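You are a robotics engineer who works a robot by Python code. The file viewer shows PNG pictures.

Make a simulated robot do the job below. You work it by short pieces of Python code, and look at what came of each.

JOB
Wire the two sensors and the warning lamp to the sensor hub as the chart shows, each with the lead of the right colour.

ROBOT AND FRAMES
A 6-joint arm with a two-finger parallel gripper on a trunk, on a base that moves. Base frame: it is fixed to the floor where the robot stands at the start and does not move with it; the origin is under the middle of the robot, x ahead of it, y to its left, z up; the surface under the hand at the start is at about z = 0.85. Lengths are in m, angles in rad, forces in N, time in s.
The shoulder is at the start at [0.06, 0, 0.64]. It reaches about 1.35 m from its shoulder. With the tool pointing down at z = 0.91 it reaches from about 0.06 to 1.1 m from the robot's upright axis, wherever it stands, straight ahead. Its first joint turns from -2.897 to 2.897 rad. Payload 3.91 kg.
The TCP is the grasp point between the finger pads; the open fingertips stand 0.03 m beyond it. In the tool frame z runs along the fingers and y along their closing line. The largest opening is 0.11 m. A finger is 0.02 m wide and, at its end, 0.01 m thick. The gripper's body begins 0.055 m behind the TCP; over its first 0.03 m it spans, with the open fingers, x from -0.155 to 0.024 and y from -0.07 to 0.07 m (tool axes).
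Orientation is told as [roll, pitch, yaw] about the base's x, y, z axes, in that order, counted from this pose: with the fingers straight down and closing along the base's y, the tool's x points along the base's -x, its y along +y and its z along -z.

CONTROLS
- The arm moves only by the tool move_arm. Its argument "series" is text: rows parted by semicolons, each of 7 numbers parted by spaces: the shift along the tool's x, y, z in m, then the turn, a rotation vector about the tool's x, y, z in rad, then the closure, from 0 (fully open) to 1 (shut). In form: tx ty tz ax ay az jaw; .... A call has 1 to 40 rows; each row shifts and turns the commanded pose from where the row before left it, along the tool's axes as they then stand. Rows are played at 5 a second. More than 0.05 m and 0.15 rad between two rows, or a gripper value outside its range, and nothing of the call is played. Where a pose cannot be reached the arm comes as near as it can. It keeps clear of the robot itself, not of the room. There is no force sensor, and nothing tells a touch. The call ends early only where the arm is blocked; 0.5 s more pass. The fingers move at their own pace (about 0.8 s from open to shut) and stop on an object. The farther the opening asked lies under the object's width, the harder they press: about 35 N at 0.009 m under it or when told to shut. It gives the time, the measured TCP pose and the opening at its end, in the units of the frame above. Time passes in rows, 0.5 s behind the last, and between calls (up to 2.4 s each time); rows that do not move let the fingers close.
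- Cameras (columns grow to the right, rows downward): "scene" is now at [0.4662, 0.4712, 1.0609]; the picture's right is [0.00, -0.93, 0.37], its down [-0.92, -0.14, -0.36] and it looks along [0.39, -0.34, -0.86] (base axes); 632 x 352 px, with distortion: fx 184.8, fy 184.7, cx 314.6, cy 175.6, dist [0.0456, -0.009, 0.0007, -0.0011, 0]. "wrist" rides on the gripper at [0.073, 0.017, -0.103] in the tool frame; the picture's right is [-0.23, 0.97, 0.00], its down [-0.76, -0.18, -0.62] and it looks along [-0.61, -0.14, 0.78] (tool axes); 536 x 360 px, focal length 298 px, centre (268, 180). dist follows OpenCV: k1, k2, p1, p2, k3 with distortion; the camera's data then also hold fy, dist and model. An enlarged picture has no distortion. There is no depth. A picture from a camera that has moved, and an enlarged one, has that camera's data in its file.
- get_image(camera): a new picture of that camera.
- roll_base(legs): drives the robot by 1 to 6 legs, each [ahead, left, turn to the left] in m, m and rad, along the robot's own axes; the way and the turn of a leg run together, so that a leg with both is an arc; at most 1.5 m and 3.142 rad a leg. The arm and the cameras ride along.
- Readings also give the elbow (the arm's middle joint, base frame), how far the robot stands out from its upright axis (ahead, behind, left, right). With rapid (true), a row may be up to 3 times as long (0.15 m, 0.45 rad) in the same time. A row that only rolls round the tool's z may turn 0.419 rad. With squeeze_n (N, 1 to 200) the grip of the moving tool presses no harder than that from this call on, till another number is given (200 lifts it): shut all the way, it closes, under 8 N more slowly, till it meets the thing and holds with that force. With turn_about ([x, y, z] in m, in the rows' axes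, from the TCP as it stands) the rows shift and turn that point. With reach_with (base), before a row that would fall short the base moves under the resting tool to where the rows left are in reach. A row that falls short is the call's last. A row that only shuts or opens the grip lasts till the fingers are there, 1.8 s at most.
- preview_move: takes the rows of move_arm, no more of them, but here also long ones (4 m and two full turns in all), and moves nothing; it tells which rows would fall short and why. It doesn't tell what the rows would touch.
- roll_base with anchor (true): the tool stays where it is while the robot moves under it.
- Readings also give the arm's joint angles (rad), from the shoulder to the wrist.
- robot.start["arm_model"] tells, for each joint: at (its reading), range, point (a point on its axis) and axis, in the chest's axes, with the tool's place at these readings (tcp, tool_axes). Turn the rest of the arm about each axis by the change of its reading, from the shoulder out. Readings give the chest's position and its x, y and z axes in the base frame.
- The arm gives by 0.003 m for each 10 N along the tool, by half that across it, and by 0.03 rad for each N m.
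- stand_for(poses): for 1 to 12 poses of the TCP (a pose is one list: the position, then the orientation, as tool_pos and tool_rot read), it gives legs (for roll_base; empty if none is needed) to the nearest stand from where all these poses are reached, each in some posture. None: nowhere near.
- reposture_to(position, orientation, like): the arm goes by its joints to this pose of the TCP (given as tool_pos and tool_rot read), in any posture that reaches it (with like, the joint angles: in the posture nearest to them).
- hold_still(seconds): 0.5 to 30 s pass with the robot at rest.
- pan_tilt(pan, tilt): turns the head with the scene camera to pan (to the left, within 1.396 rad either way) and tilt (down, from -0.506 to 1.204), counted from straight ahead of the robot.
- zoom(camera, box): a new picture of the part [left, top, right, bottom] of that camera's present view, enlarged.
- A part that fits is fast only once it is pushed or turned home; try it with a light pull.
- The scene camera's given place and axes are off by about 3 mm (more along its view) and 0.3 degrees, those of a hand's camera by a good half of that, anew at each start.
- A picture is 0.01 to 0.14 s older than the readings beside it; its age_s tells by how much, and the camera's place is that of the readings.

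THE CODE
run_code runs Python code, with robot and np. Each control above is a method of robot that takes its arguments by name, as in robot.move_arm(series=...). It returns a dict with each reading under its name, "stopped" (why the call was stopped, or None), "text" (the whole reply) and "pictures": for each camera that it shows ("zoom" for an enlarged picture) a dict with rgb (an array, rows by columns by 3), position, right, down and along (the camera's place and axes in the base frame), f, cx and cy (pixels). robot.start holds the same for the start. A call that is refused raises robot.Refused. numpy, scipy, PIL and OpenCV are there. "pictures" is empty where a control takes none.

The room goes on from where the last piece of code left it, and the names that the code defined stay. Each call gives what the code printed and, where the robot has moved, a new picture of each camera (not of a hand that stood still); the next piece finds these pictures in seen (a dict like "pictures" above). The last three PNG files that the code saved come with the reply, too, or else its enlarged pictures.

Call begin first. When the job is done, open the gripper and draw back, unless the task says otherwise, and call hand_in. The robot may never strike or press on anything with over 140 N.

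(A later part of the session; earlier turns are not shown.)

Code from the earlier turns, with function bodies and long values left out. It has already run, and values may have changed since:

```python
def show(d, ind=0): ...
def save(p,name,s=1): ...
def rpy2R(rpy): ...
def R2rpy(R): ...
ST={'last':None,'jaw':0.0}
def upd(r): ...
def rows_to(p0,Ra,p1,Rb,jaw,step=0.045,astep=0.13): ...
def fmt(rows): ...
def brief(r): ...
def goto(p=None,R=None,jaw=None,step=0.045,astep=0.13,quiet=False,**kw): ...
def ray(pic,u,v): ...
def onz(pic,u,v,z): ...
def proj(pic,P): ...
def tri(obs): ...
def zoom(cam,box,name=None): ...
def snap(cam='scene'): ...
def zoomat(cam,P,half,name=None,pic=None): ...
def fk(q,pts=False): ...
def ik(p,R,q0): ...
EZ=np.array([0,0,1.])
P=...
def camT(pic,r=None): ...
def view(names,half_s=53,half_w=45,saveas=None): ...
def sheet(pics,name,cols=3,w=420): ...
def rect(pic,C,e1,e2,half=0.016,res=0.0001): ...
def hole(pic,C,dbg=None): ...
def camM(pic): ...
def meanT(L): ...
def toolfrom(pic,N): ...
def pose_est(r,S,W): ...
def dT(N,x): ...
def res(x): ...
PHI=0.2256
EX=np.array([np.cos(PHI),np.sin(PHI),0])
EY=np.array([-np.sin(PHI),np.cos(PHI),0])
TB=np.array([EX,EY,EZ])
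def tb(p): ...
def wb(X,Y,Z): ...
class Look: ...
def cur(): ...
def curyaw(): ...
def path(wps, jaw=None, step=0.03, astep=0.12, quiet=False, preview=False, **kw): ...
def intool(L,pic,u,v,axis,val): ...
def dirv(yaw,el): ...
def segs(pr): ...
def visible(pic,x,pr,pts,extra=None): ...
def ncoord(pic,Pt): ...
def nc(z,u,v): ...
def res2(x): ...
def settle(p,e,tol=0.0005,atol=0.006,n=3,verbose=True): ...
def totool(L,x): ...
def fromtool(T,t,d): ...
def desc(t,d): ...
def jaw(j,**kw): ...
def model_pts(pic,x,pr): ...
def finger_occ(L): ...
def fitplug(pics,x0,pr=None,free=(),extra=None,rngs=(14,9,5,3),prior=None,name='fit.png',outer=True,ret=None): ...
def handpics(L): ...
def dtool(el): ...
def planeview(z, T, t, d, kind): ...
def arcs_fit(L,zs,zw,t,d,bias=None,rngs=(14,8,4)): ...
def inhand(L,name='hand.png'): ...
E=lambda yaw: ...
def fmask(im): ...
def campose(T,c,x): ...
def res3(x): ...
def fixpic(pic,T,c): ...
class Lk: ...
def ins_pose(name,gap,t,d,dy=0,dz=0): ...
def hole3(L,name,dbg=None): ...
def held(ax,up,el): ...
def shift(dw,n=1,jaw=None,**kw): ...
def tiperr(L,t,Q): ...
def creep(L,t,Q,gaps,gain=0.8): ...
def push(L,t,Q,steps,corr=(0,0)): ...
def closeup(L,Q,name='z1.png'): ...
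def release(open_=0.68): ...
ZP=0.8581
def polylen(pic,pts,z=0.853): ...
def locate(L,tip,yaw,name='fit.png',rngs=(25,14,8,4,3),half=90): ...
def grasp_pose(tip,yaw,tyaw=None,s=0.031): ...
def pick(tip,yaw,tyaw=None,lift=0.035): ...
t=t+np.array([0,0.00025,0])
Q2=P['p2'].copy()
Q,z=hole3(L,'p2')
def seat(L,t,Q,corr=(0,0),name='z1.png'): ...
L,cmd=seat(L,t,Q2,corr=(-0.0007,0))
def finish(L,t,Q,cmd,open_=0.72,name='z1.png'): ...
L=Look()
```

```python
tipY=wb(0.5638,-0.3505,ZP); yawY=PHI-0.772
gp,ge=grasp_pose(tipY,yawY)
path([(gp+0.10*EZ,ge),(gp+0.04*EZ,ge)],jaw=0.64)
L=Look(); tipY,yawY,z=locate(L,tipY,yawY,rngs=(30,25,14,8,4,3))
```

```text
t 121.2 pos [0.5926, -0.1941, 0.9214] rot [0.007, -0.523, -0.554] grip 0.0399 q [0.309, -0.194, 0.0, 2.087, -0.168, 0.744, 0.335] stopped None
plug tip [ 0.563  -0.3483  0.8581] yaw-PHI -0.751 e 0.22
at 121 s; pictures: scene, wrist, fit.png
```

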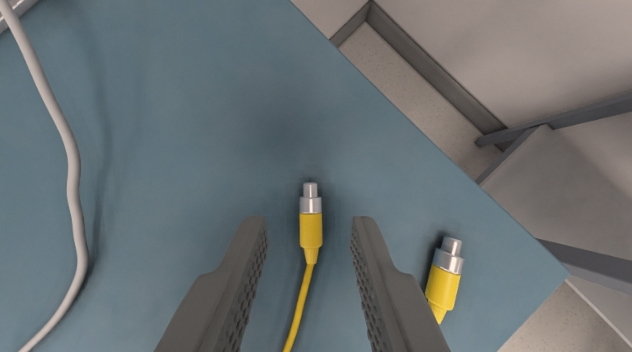

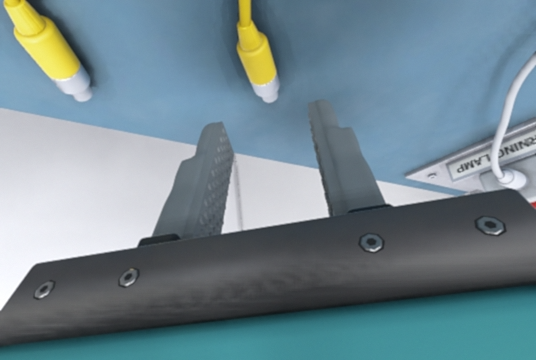

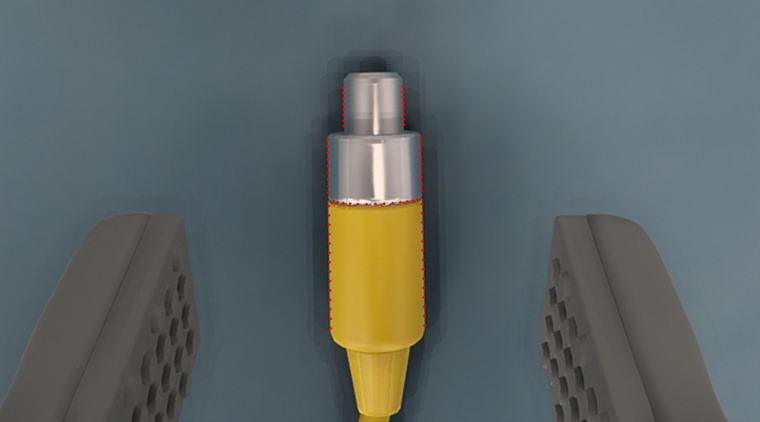

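```python
L,(t,d)=pick(tipY,yawY,lift=0.025)
```

```text
to go [ 1.4  0.1 -8.7]
err [-0.7 -0.9  0.1] [-0.0024 -0.5197 -0.5253]
t 123.9 pos [0.5916, -0.1909, 0.8816] rot [-0.003, -0.52, -0.524] grip 0.0221 q [0.307, -0.178, 0.0, 2.147, -0.178, 0.67, 0.332] stopped None
t 124.5 pos [0.5917, -0.1907, 0.8814] rot [-0.005, -0.518, -0.524] grip 0.0144 q [0.305, -0.176, 0.0, 2.147, -0.178, 0.67, 0.332] stopped None
closed at [ 0.5337 -0.3187  0.8813] [-0.0042 -0.517  -0.5244]
axial, up (mm), pitch up (mrad): [-0.32  0.3  -6.96] tip [-24.4595   0.      40.9671]
axial, up (mm), pitch up (mrad): [ -0.33   0.36 -17.36] tip [-24.3171   0.      41.1869]
at 126 s; pictures: scene, wrist, hand0.png, hand.png
```

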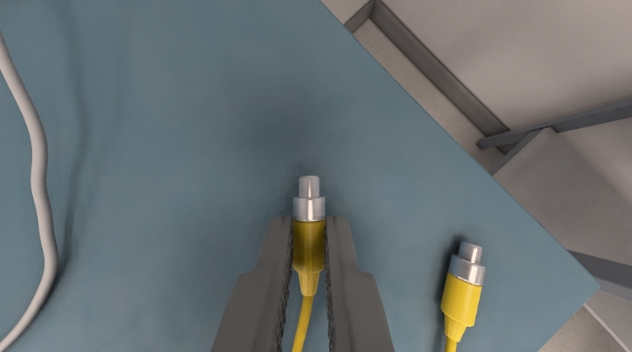

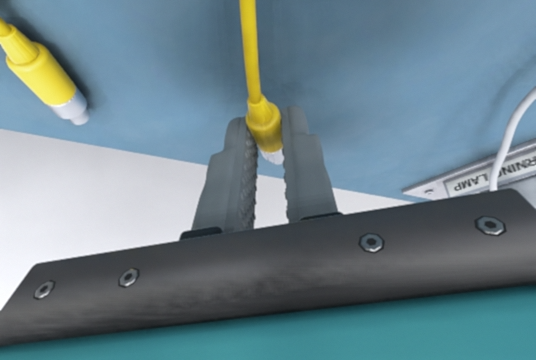

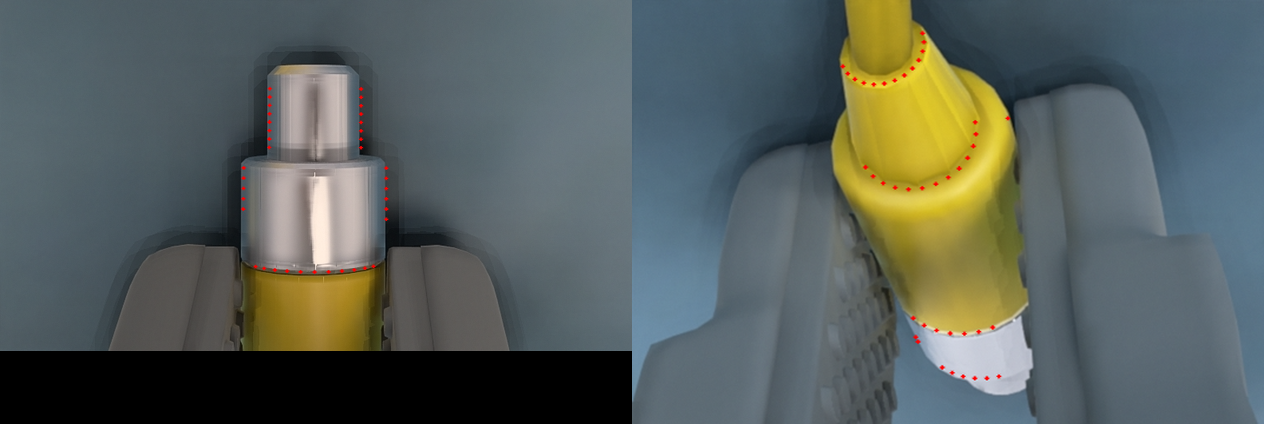

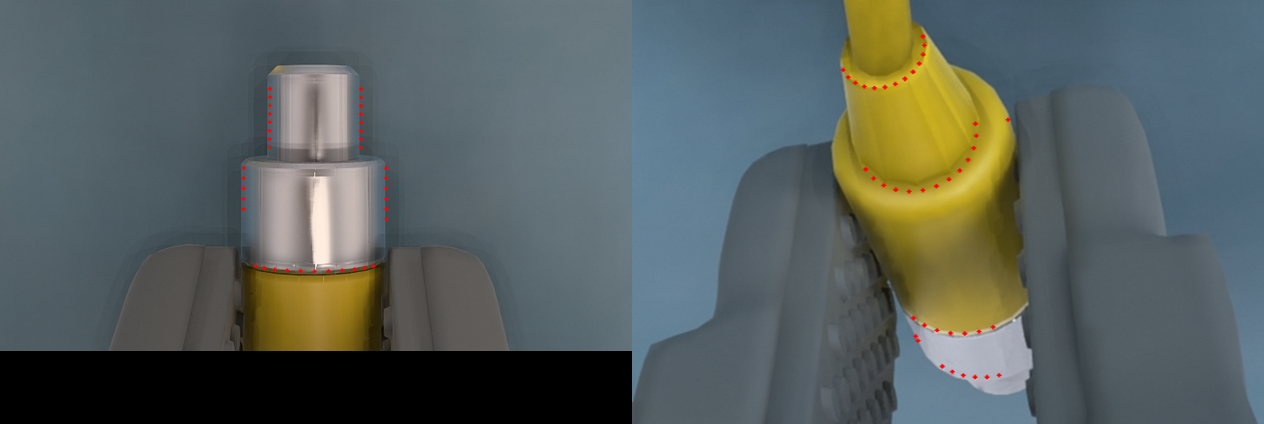

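```python
t,d=held(-0.0003,0.0004,-0.003); t=t+np.array([0,0.0002,0])
path([(wb(0.61,-0.28,0.925),E(-0.45)),(wb(0.66,-0.16,0.94),E(0.0))],step=0.012,astep=0.08); L=Look(); a=L.S
path([(wb(0.675,0.0,0.945),E(0.35)),(wb(0.69,0.105,0.945),E(0.15))],step=0.012,astep=0.08); L=Look(); b=L.S
p,e=ins_pose('p1',0.04,t,d); path([(p,e)],step=0.01); L=Look(); inhand(L)
sheet([a,b],'s.png',cols=2,w=632)
dbg=[];Q,z=hole3(L,'p1',dbg); print('seen tip-hole',(tiperr(L,t,Q)*1000).round(2))
```

```text
t 130.1 pos [0.6783, -0.0094, 0.939] rot [-0.003, -0.518, 0.221] grip 0.0144 q [0.059, -0.11, 0.0, 1.976, 0.194, 0.78, -0.384] stopped None
t 136.1 pos [0.6481, 0.257, 0.9452] rot [-0.003, -0.521, 0.38] grip 0.0144 q [-0.419, -0.079, 0.0, 1.936, -0.031, 0.761, 0.058] stopped None
t 137.5 pos [0.6839, 0.2716, 0.924] rot [-0.002, -0.522, 0.231] grip 0.0144 q [-0.443, -0.005, 0.0, 1.899, -0.161, 0.738, 0.304] stopped None
axial, up (mm), pitch up (mrad): [ -0.29   0.48 -14.76] tip [-24.4532   0.      41.0365]
hole on plane [-0.   -0.47  1.2 ] r 5.476 res 0.046 by size [ 0.22 -0.46  0.75]
seen tip-hole [-40.04   0.24  -0.14]
at 138 s; pictures: scene, wrist, hand.png, s.png
```

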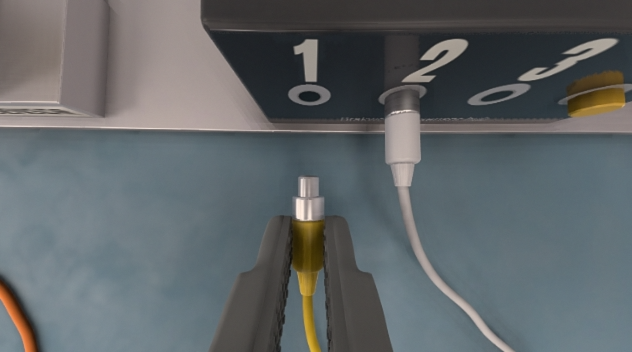

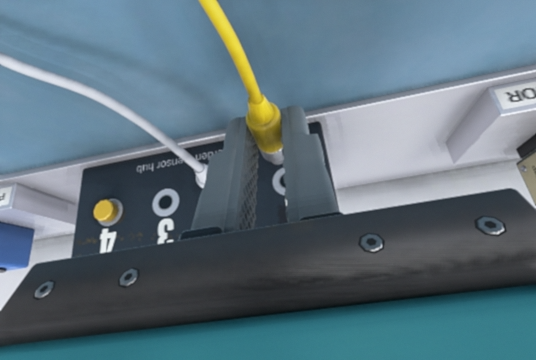

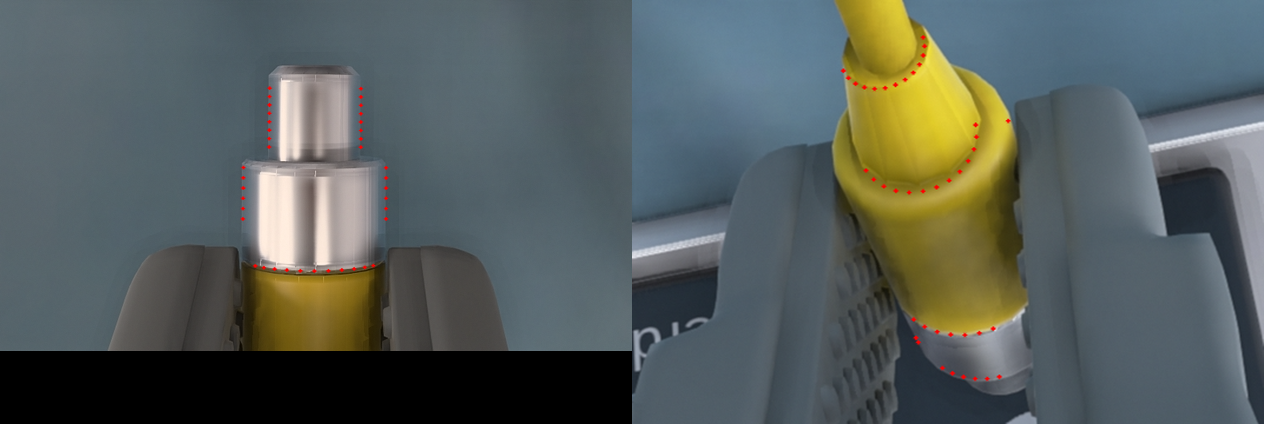

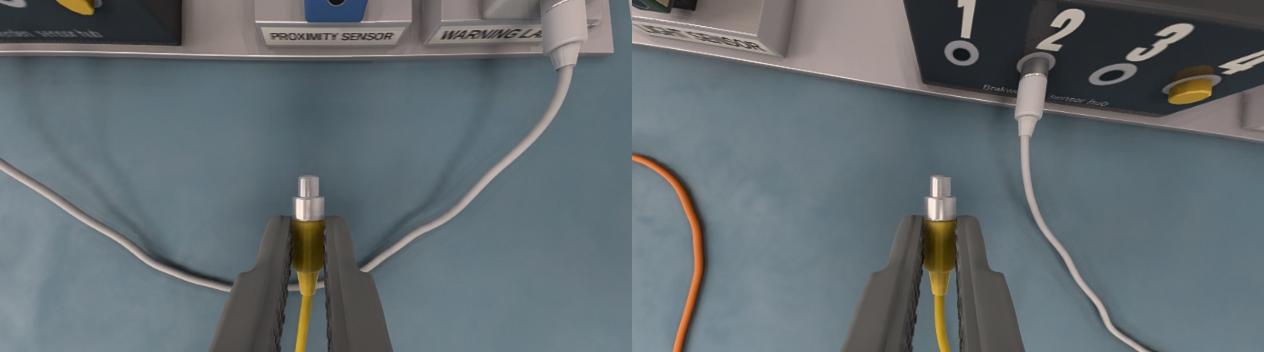

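```python
def approach(L,t,name):
    Q0=P[name].copy()
    L=creep(L,t,Q0,[0.03],gain=0.5); offs=[]
    for g in (0.022,0.015):
        Q,z=hole3(L,name); offs.append(Q-Q0)
        L=creep(L,t,Q0+np.mean(offs,0)*0.5,[g],gain=0.5)
    Q,z=hole3(L,name); offs.append(Q-Q0); Qe=Q0+np.mean(offs,0)*0.6; print('Q offset',(tb(Qe-Q0)*1000).round(2))
    L=creep(L,t,Qe,[0.009,0.004],gain=0.5); closeup(L,Qe); return L,Qe
L,Q1=approach(L,t,'p1')
```

```text
gap 0.03 tip-hole mm [-29.31  -0.21   0.33] rpy [-0.0012 -0.5221  0.2303]
hole on plane [-0.   -0.13  2.03] r 5.384 res 0.038 by size [ 0.75 -0.06  0.04]
gap 0.022 tip-hole mm [-22.9   -0.53   0.73] rpy [-0.0018 -0.5219  0.2304]
hole on plane [-0.   -0.66  0.44] r 5.512 res 0.044 by size [-0.04 -0.67  0.59]
gap 0.015 tip-hole mm [-15.26   0.36   0.03] rpy [-0.0017 -0.5227  0.2307]
hole on plane [-0.    0.02 -2.38] r 5.654 res 0.051 by size [-0.53 -0.05  0.13]
Q offset [ 0.04 -0.16  0.15]
gap 0.009 tip-hole mm [-8.72  0.15 -0.06] rpy [-0.0015 -0.5223  0.2305]
gap 0.004 tip-hole mm [-4.44  0.28  0.03] rpy [-0.0016 -0.522   0.2308]
at 143 s; pictures: scene, wrist, z1.png
```

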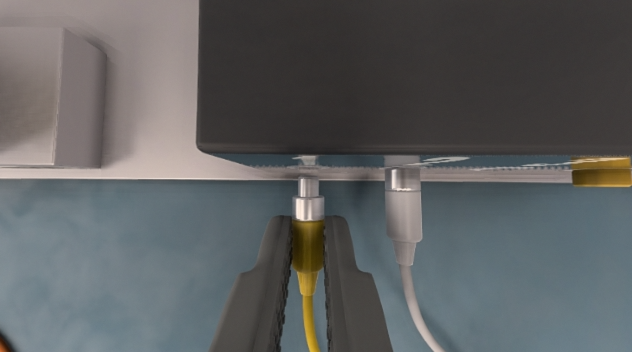

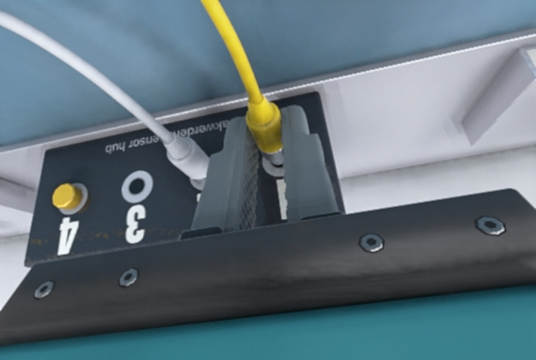

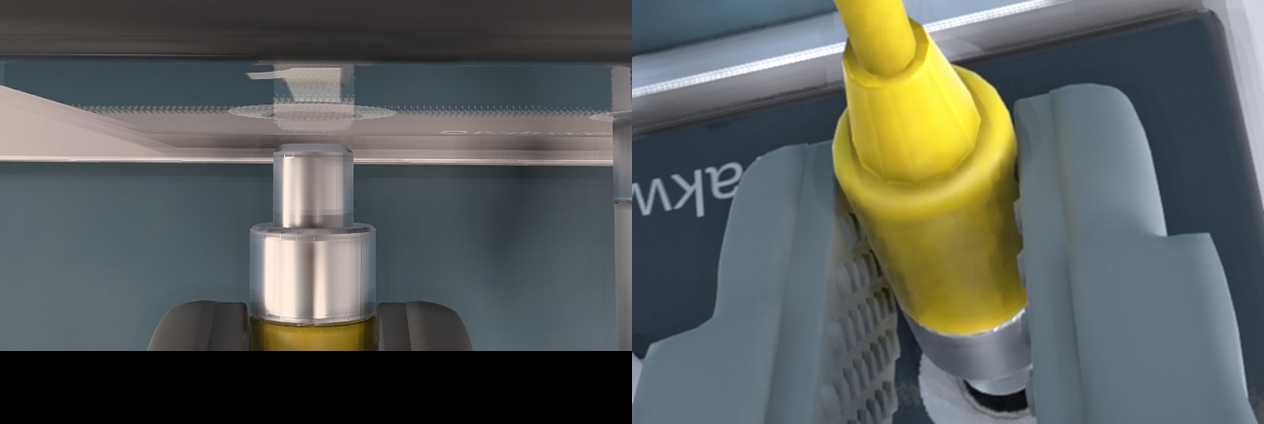

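```python
L,cmd=seat(L,t,Q1,corr=(0.0,-0.0004))
```

```text
cmd -0.8 tip [-0.24 -0.25 -0.29] lag -0.6 rpy [-0.0014 -0.5223  0.2306] 0.0144
cmd 2.2 tip [ 1.57  0.11 -0.58] lag 0.6 rpy [-0.0011 -0.5213  0.2302] 0.0144
cmd 5.2 tip [3.16 0.51 0.06] lag 2.0 rpy [-0.0009 -0.5195  0.2316] 0.0144
cmd 8.2 tip [ 5.02  0.16 -0.15] lag 3.2 rpy [ 0.0001 -0.5156  0.2314] 0.0144
cmd 11.2 tip [ 8.67  0.79 -0.27] lag 2.5 rpy [-0.0003 -0.5141  0.2326] 0.0144
cmd 13.7 tip [10.4   0.23 -0.18] lag 3.3 rpy [-0.0003 -0.5119  0.2311] 0.0144
cmd 15.2 tip [10.31  0.54 -0.14] lag 4.9 rpy [-0.0023 -0.5057  0.2281] 0.0144
at 148 s; pictures: scene, wrist, z1.png
```

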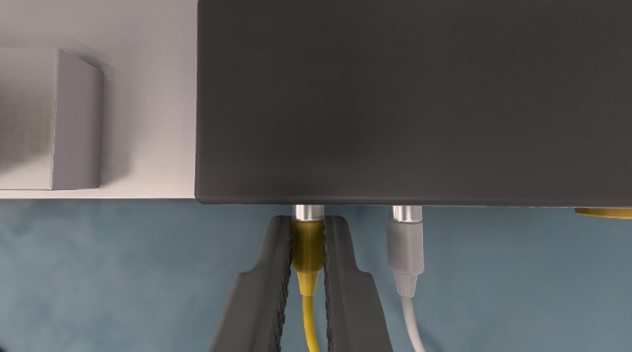

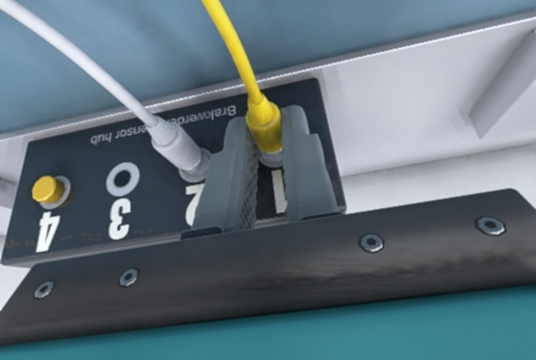

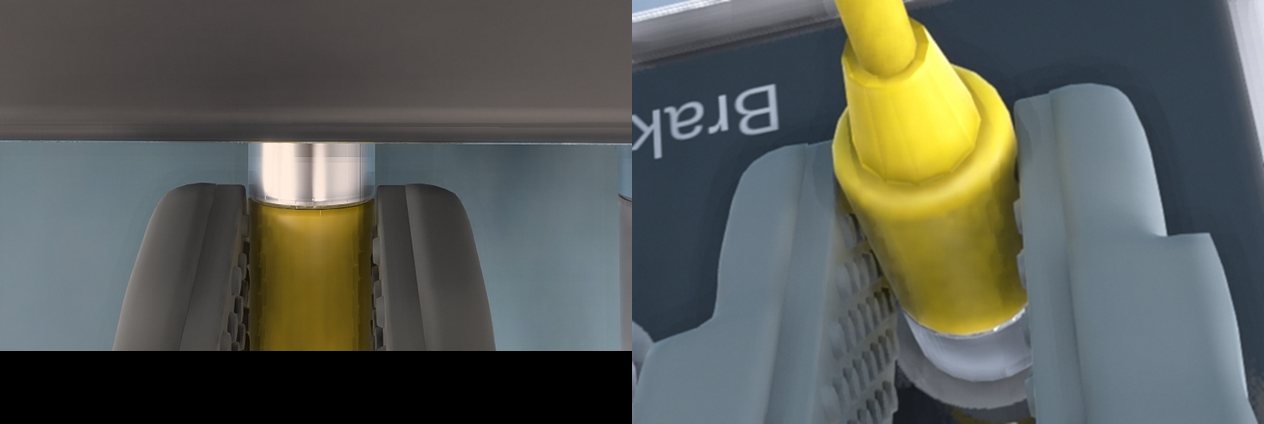

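```python
L=finish(L,t,Q1,cmd,open_=0.75)
path([(wb(0.66,0.08,1.02),E(0)),(wb(0.52,-0.12,1.10),[0,-0.4,PHI])],jaw=0.75); jaw(0.0)
L=Look(); save(L.S,'s.png',2); LO=L
```

```text
pulled: cmd 8.2 tip [10.32  0.21 -0.11] [-0.0003 -0.5227  0.2301]
neutral: tip [10.24 -0.23  0.21] [-0.0011 -0.5248  0.2313]
t 149.8 pos [0.7342, 0.2828, 0.9228] rot [-0.003, -0.522, 0.233] grip 0.028 q [-0.426, 0.077, 0.0, 1.806, -0.145, 0.747, 0.276] stopped None
t 154.2 pos [0.5312, 0.0005, 1.0993] rot [0.003, -0.402, 0.219] grip 0.028 q [0.045, -0.337, 0.0, 1.857, 0.112, 1.232, -0.281] stopped None
t 155.7 pos [0.5313, 0.0007, 1.0992] rot [0.001, -0.401, 0.218] grip 0.1098 q [0.045, -0.335, 0.0, 1.855, 0.11, 1.234, -0.279] stopped None
at 156 s; pictures: scene, wrist, z1.png, s.png
```

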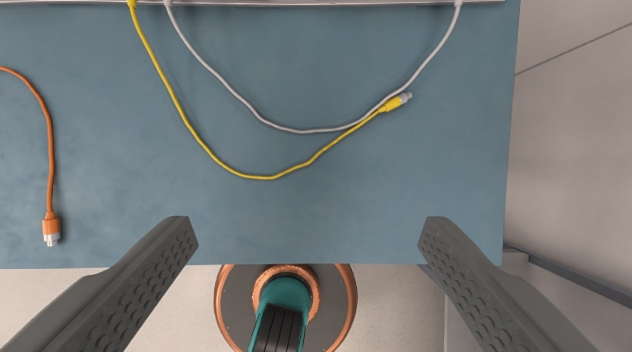

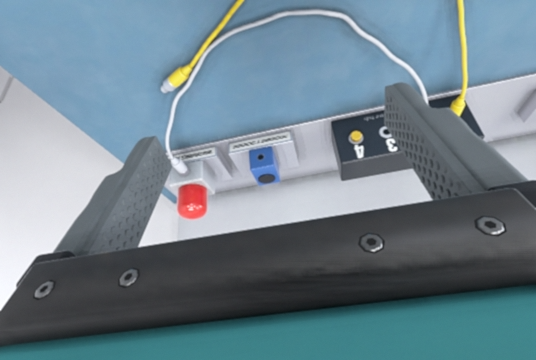

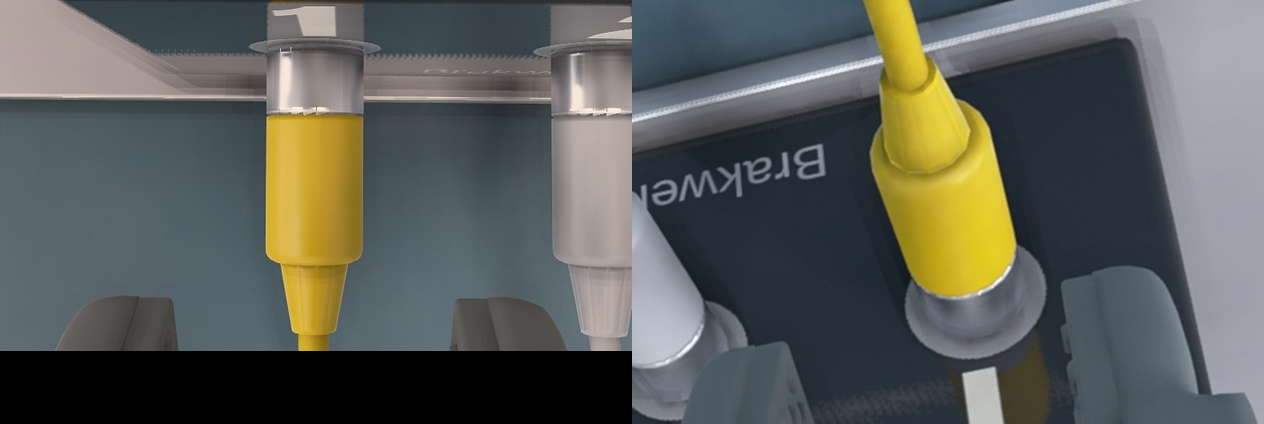

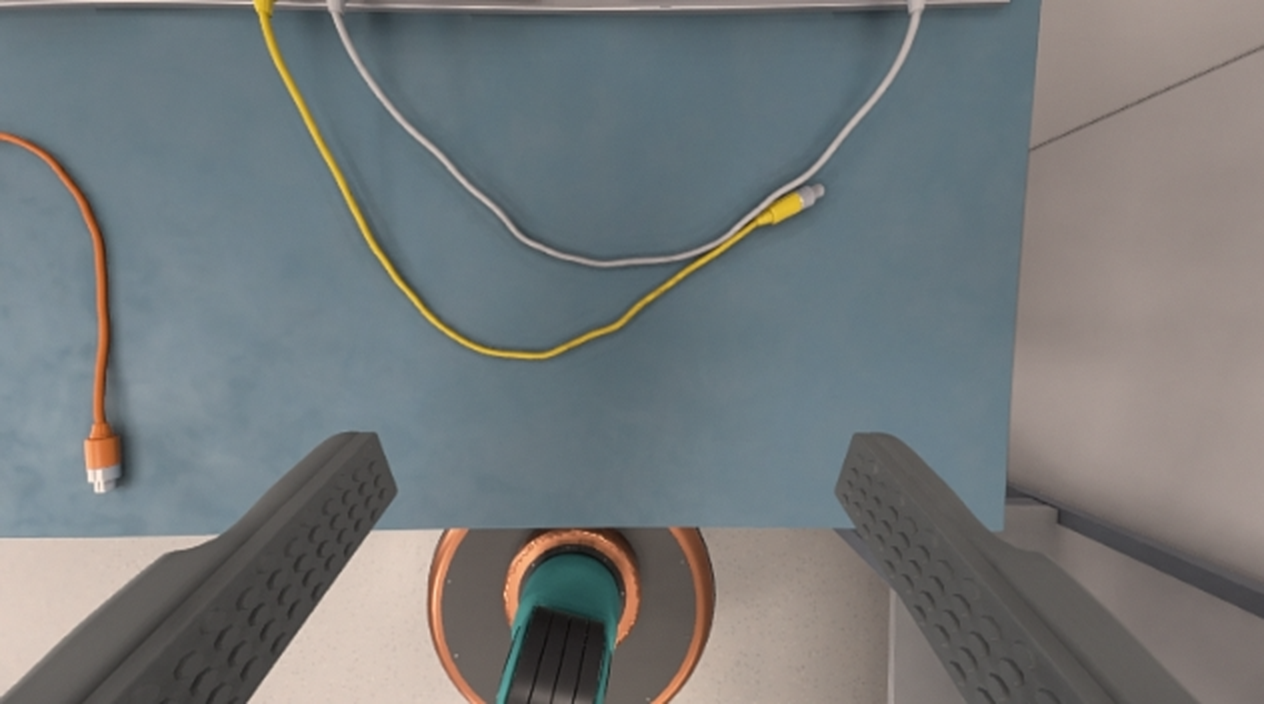

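```python
tipY=onz(LO.S,411.5,94.5,ZP); dY=tipY-onz(LO.S,379,111,ZP); yawY=np.arctan2(dY[1],dY[0]); print(tb(tipY),yawY-PHI,np.linalg.norm(dY))
gp,ge=grasp_pose(tipY,yawY)
path([(gp+0.12*EZ,ge),(gp+0.05*EZ,ge)],jaw=0.6)
L=Look(); tipY,yawY,z=locate(L,tipY,yawY,rngs=(25,14,8,4,3),half=130)
zw=L.zoom('wrist',tipY-0.03*dirv(yawY,0),110,'z2.png')
```

```text
[ 0.671  -0.2753  0.8581] -1.1138861737764798 0.05583849796255094
t 158.8 pos [0.6875, -0.0856, 0.9325] rot [0.004, -0.521, -0.885] grip 0.0445 q [0.012, -0.037, 0.0, 1.915, -0.48, 0.96, 1.091] stopped None
plug tip [ 0.6739 -0.27    0.8581] yaw-PHI -1.050 e 0.60
at 159 s; pictures: scene, wrist, fit.png, z2.png
```

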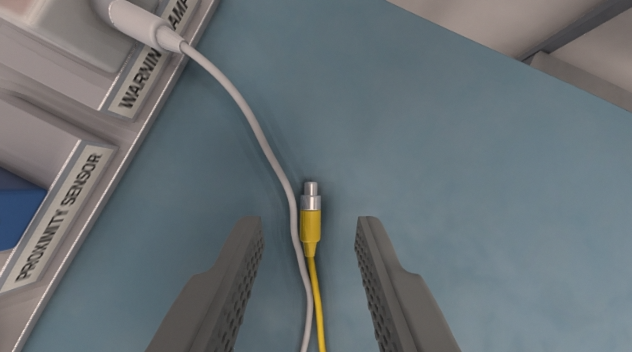

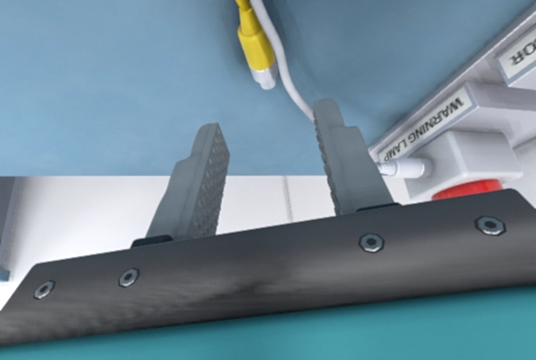

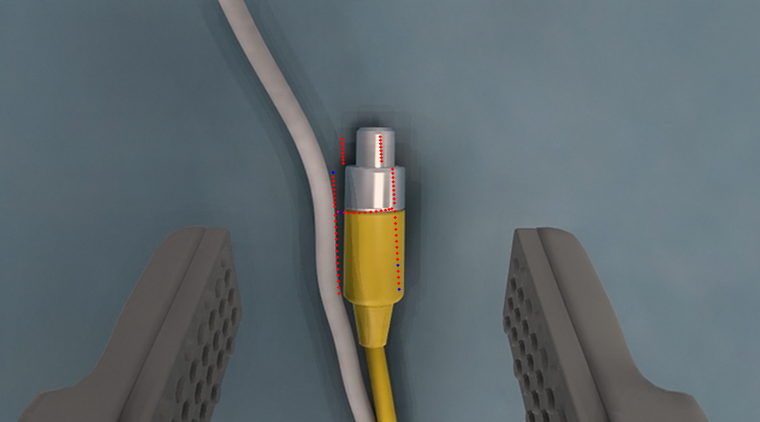

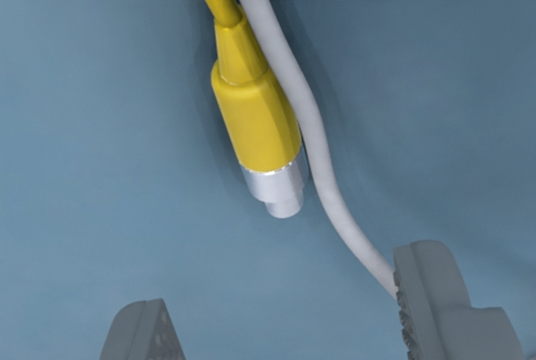

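```python
tipY=onz(z,376*632/760,128*632/760,ZP); dY=tipY-onz(z,374*632/760,345*632/760,ZP); yawY=np.arctan2(dY[1],dY[0]); print('yellow',tb(tipY),yawY-PHI)
gpts=[(458,8,0.9),(452,28,0.892),(432,55,0.878),(410,83,0.866),(385,99,0.858),(360,121,0.853),(335,129,0.853),(305,132,0.853),(285,129,0.853)]
GQ=np.array([onz(LO.S,*g) for g in gpts]); print(GQ@TB.T); print(np.cumsum(np.linalg.norm(np.diff(GQ,axis=0),axis=1)))
for u,v in [(348,133),(335,142),(320,153),(305,164)]: print('y',tb(onz(LO.S,u,v,0.853)))
EG=[0,-0.1,PHI-1.45]
path([(wb(0.615,-0.15,0.96),[0,-0.3,PHI-1.3]),(wb(0.605,-0.125,0.925),EG)],jaw=0.8)
L=Look(); zz=L.zoom('scene',wb(0.605,-0.14,0.853),160,'z1.png')
```

```text
yellow [ 0.6706 -0.2723  0.8581] -1.1125204224741256
[[ 0.7628 -0.3083  0.9   ]
 [ 0.7443 -0.3078  0.892 ]
 [ 0.7183 -0.2918  0.878 ]
 [ 0.6852 -0.2683  0.866 ]
 [ 0.6649 -0.2342  0.858 ]
 [ 0.6322 -0.1965  0.853 ]
 [ 0.6196 -0.1556  0.853 ]
 [ 0.6149 -0.1061  0.853 ]
 [ 0.6198 -0.0732  0.853 ]]
[0.0202 0.0538 0.096  0.1366 0.1867 0.2295 0.2792 0.3124]
y [ 0.613  -0.1771  0.853 ]
y [ 0.5984 -0.1557  0.853 ]
y [ 0.5804 -0.1308  0.853 ]
y [ 0.5622 -0.1057  0.853 ]
t 160.7 pos [0.6184, 0.0147, 0.9254] rot [-0.006, -0.1, -1.225] grip 0.0226 q [-0.061, -0.059, 0.0, 1.904, -0.101, 1.274, 1.316] stopped None
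at 161 s; pictures: scene, wrist, z1.png
```

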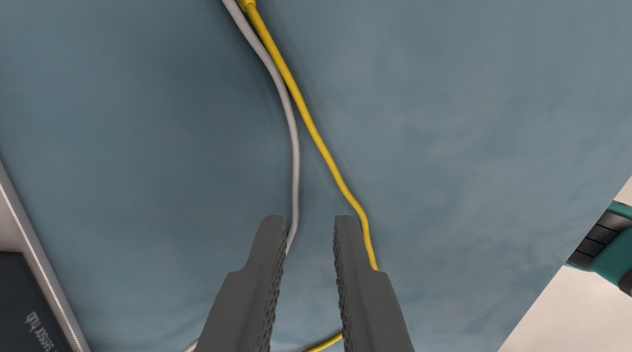

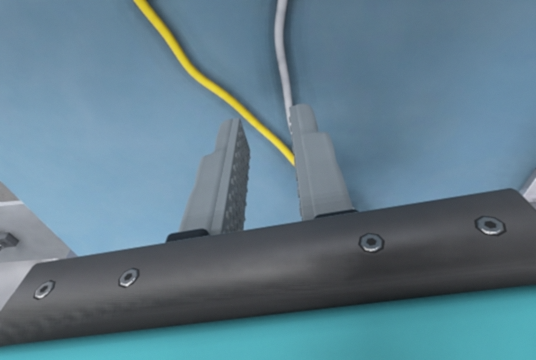

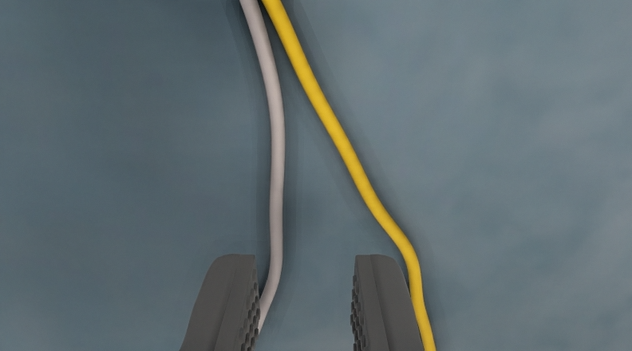

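```python
C=onz(zz,276,215,0.8527); print(tb(C))
gp=C-0.003*dirv(EG[2],0); gp[2]=0.882
path([(gp+0.008*EZ,EG)],step=0.012,quiet=True); L=Look(); shift(gp-L.T[0],3); L=Look(); print(tb(gp-L.T[0])*1000)
a=L.S
jaw(0.93); jaw(0.978); L=Look(); b=L.S
shift(0.004*EZ,2); shift(wb(0.047,0.028,0),8); L=Look(); c_=L.S; print(ST['last']['grip_width'])
shift(-0.003*EZ,2); jaw(0.8); shift(0.05*EZ,3); L=Look()
sheet([a,b,c_,L.S],'s.png',cols=2,w=632)
```

```text
[ 0.6172 -0.1229  0.8527]
[ 0.2338 -1.3956 -0.5339]
t 163.5 pos [0.6277, 0.022, 0.8819] rot [0.002, -0.1, -1.225] grip 0.007 q [-0.073, -0.026, 0.0, 1.95, -0.103, 1.19, 1.335] stopped None
t 164.3 pos [0.6276, 0.0218, 0.8818] rot [0.0, -0.098, -1.226] grip 0.0048 q [-0.072, -0.026, 0.0, 1.95, -0.103, 1.19, 1.335] stopped None
0.0048
t 168.4 pos [0.6678, 0.059, 0.8838] rot [-0.002, -0.1, -1.224] grip 0.0224 q [-0.129, 0.044, 0.0, 1.869, -0.103, 1.206, 1.391] stopped None
at 169 s; pictures: scene, wrist, s.png
```

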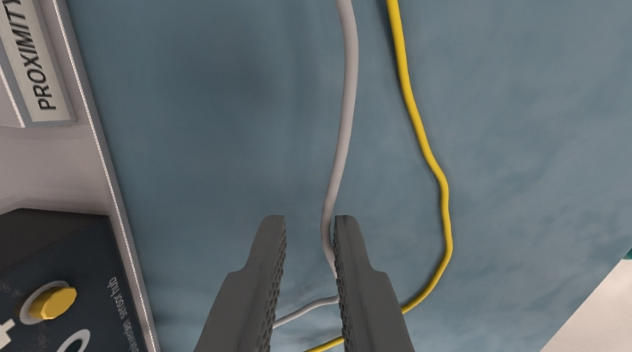

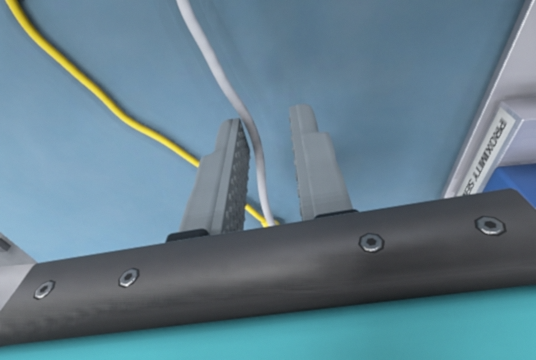

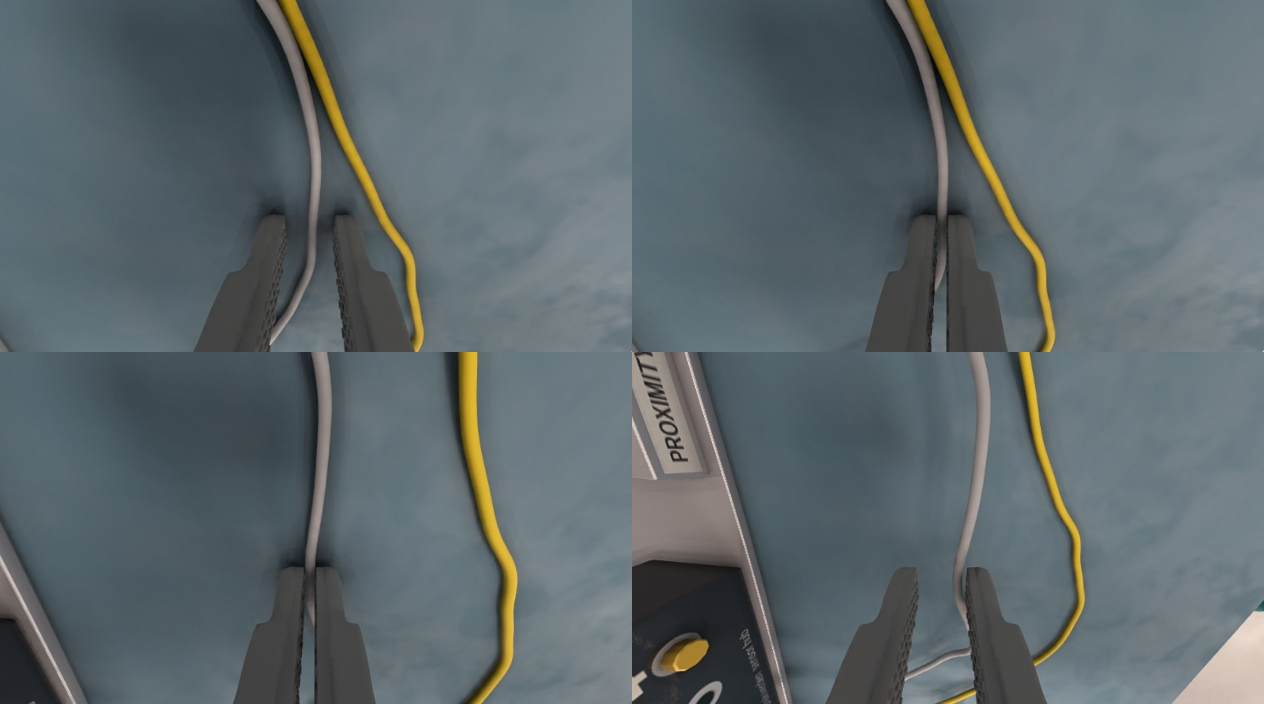

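```python
jaw(0.6); L=Look(); a=L.S; aw=L.W
jaw(0.3); L=Look(); sheet([a,aw,L.S,L.W],'s.png',cols=2,w=632)
```

```text
t 170.0 pos [0.6682, 0.0567, 0.9322] rot [0.008, -0.101, -1.225] grip 0.0442 q [-0.127, 0.023, 0.0, 1.801, -0.099, 1.288, 1.381] stopped None
t 170.6 pos [0.6678, 0.0575, 0.9349] rot [0.005, -0.1, -1.225] grip 0.0763 q [-0.127, 0.023, 0.0, 1.799, -0.099, 1.29, 1.379] stopped None
at 171 s; pictures: scene, wrist, s.png
```

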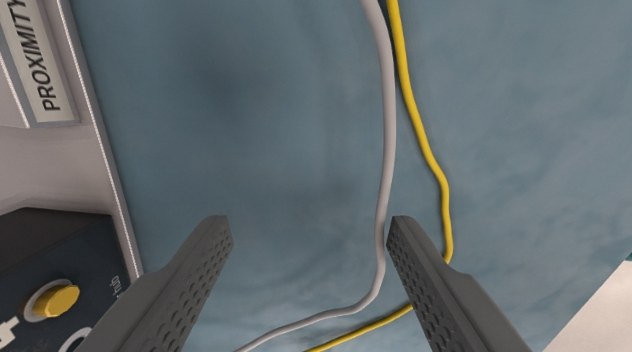

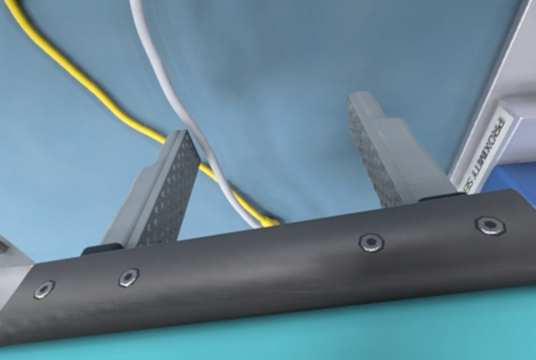

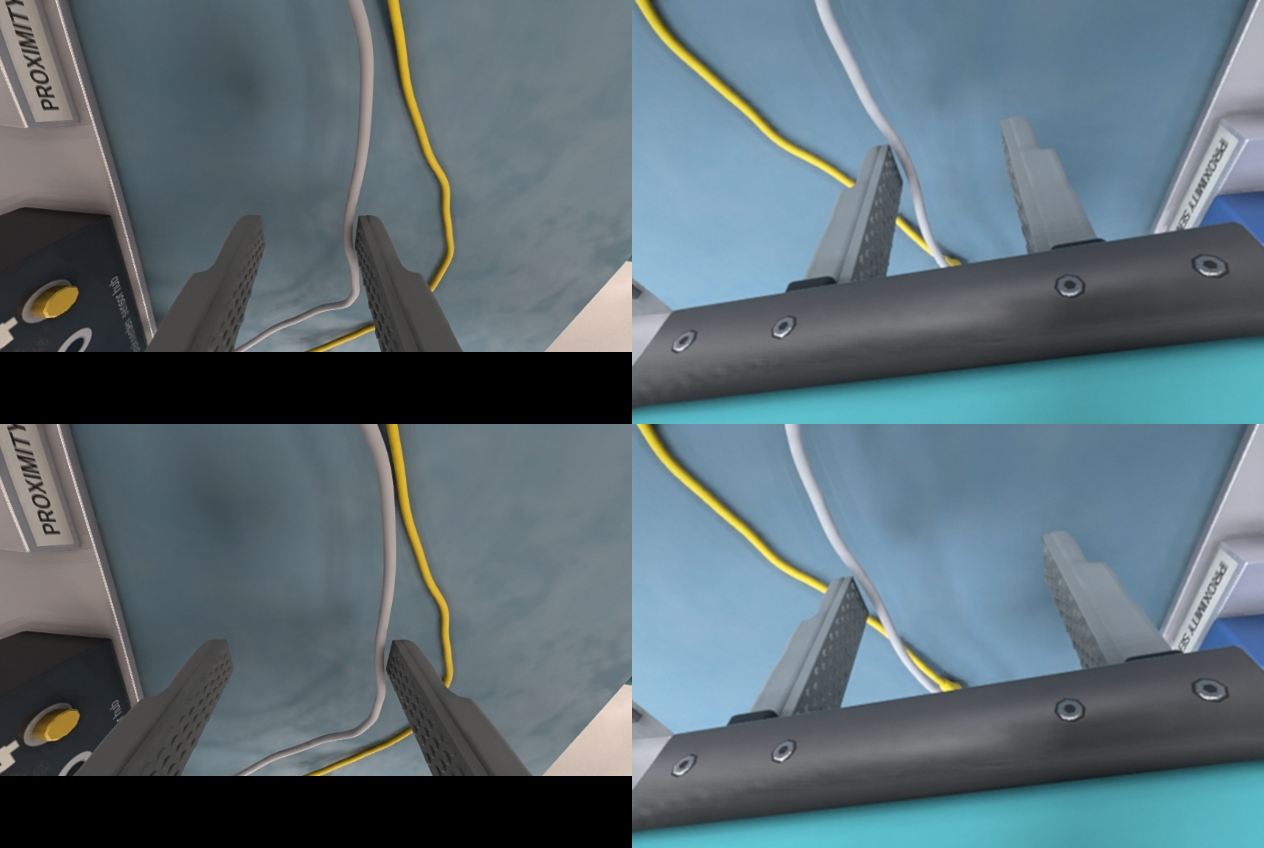

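```python
L=Look(); p0=L.T[0].copy(); print(tb(p0))
jaw(0.7)
L=Look(); tgt=wb(0.672,-0.105,0.8825); shift(tgt-L.T[0],8); L=Look(); a=L.S
shift(wb(-0.025,0,0),6); L=Look(); b=L.S
shift(wb(-0.02,0,0),6); L=Look(); c_=L.S
sheet([a,b,c_],'s.png',cols=2,w=632); print(tb(L.T[0]))
```

```text
[ 0.663  -0.0925  0.9337]
t 171.4 pos [0.6677, 0.0576, 0.9346] rot [0.003, -0.1, -1.225] grip 0.0332 q [-0.127, 0.023, 0.0, 1.799, -0.099, 1.292, 1.379] stopped None
[ 0.6289 -0.1046  0.8823]
at 177 s; pictures: scene, wrist, s.png
```

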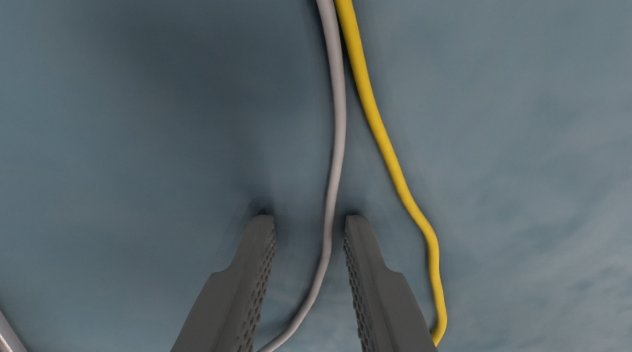

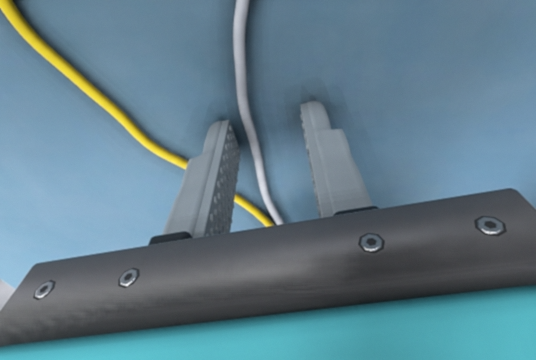

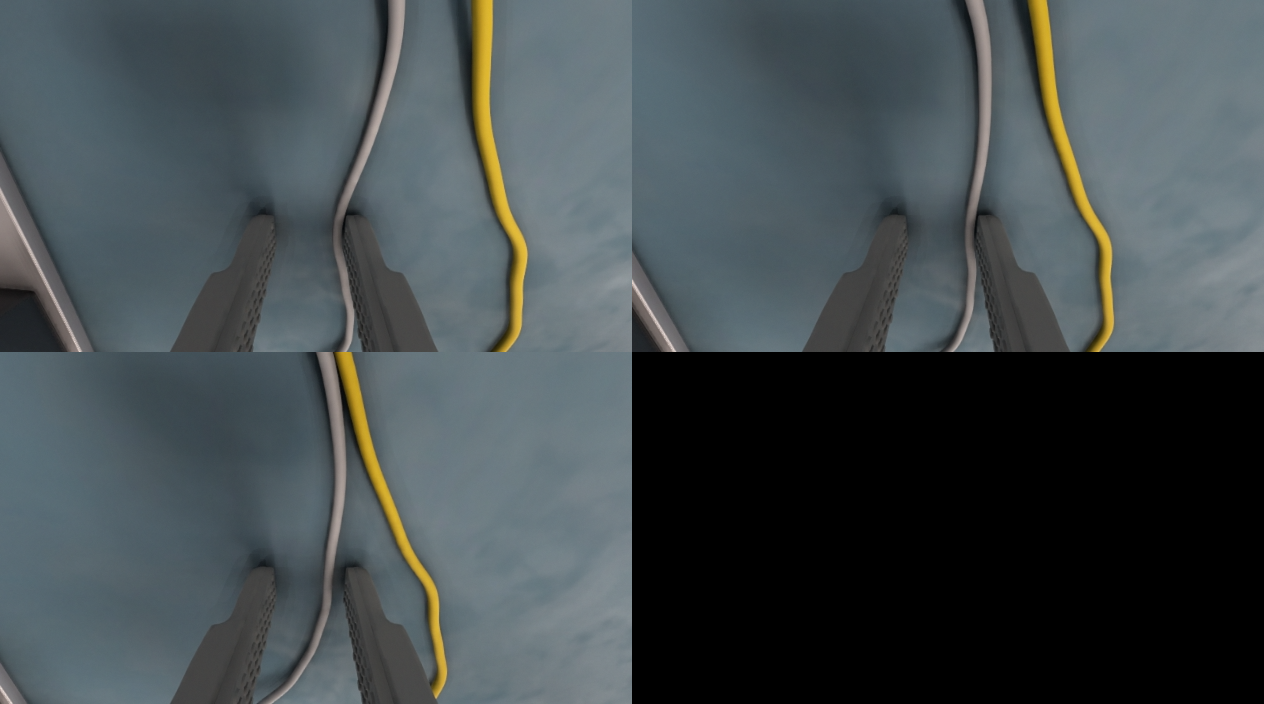

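```python
shift(0.05*EZ,4)
gp,ge=grasp_pose(tipY,yawY)
path([(gp+0.05*EZ+0.02*dirv(yawY,0),ge)],jaw=0.6)
L=Look(); z=L.zoom('scene',tipY-0.015*dirv(yawY,0),130,'z1.png'); zw=L.zoom('wrist',tipY-0.0*dirv(yawY,0),130,'z2.png')
```

```text
t 179.5 pos [0.6999, -0.0978, 0.9327] rot [-0.002, -0.516, -0.888] grip 0.0437 q [0.033, -0.014, 0.0, 1.888, -0.471, 0.962, 1.068] stopped None
at 179 s; pictures: scene, wrist, z1.png, z2.png
```

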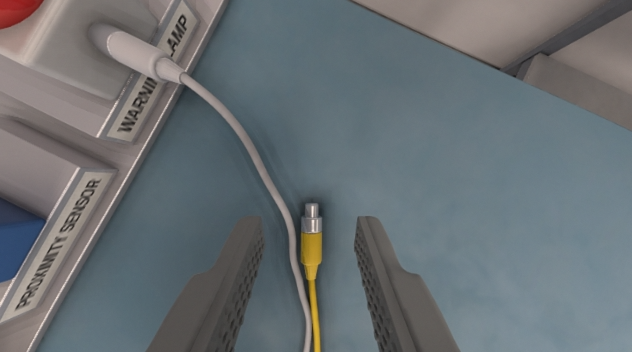

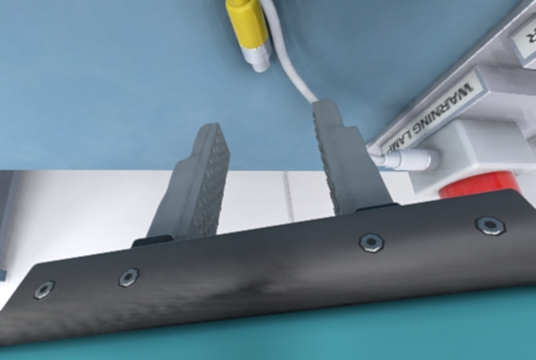

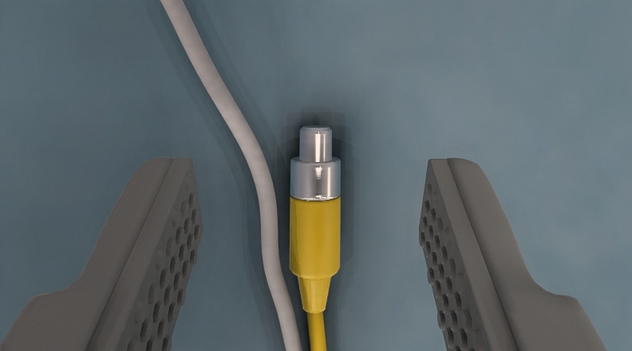

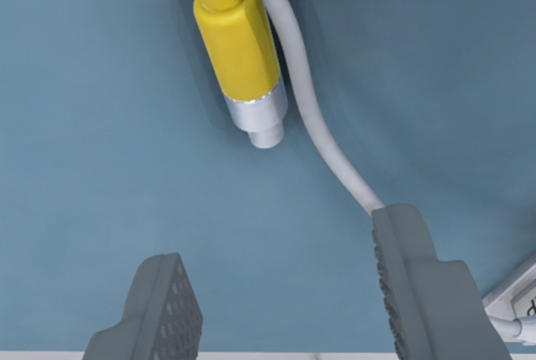

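```python
tp0=onz(z,316,127,ZP); dY=tp0-onz(z,314,312,ZP); yw0=np.arctan2(dY[1],dY[0])
x0=np.r_[tp0,yw0,0]
x,_,e,sd=fitplug([z],x0,rngs=(4,3,2),outer=False,prior=(x0,np.array([.01,.01,1e-5,.3,1e-4])),name='fit.png')
tipY,yawY=x[:3],x[3]; print(tb(tipY),yawY-PHI)
DF=dirv(yawY,0); DL=np.cross(EZ,DF)
wc=np.array([(270,-15),(278,5),(293,50),(305,100),(322,140),(350,180),(375,210),(420,262)],float)
wc=np.concatenate([np.linspace(a,b,40) for a,b in zip(wc[:-1],wc[1:])])
for u,v in [(175,10),(205,70),(240,130),(263,180),(270,230),(275,280)]:
    zs_=np.arange(0.85,0.9,0.0005); Q=np.array([onz(z,u,v,h) for h in zs_]); uv=proj(zw,Q)
    dd=np.linalg.norm(uv[:,None]-wc[None],axis=2).min(1); k=dd.argmin(); q=Q[k]-tipY
    print((u,v),'fwd %.1f left %.1f z %.4f'%(q@DF*1000,q@DL*1000,Q[k][2]),dd[k].round(1))
for n_,Pt in (('lamp plug rear',wb(0.763,-0.3075,0.9)),('lamp corner',wb(0.8088,-0.285,0.92)),('prox',wb(0.8088,-0.195,0.93))): print(n_,(Pt-tipY)@DF,(Pt-tipY)@DL)
```

```text
[ 0.6705 -0.2729  0.8581] -1.1194047005989571
(175, 10) fwd 32.2 left 35.8 z 0.8860 0.6
(205, 70) fwd 17.1 left 28.6 z 0.8830 0.7
(240, 130) fwd 1.2 left 20.2 z 0.8780 0.4
(263, 180) fwd -13.1 left 14.4 z 0.8730 0.3
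(270, 230) fwd -27.7 left 12.6 z 0.8700 0.1
(275, 280) fwd -42.8 left 11.3 z 0.8670 0.4
lamp plug rear 0.07147420243808508 0.06812299844605177
lamp corner 0.07120657519316906 0.11915062209891034
prox -0.009779107715109763 0.1584102599459373
at 179 s; pictures: fit.png
```

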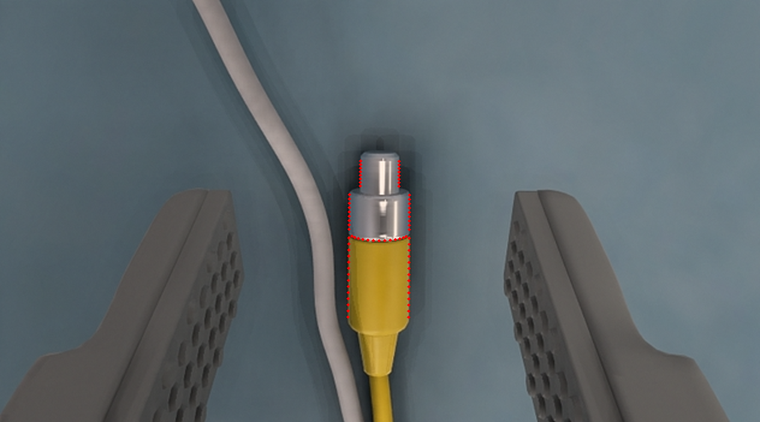

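```python
gp,ge=grasp_pose(tipY,yawY)
st=gp+0.075*DF-0.008*DL
path([(st+0.05*EZ,ge)],jaw=0.765,quiet=True); path([(st+0.008*EZ,ge)],step=0.012,quiet=True); L=Look()
shift(st+0.0005*EZ-L.T[0],3); L=Look(); pics=[L.S]
def rel(L): q=L.T[0]-gp; return np.round([q@DF*1000,q@DL*1000,q[2]*1000],1)
print(rel(L),L.r['grip_width'])
for f_ in (0.06,0.04,0.02):
    shift(gp+f_*DF+0.0005*EZ+0.001*DL-L.T[0],5); L=Look(); pics.append(L.S); print(rel(L))
sheet(pics,'s.png',cols=2,w=632)
```

```text
[75.6 -8.2  0.1] 0.026
[58.6  0.6  0.8]
[39.   1.8 -0.1]
[21.2 -0.1  0.5]
at 187 s; pictures: scene, wrist, s.png
```

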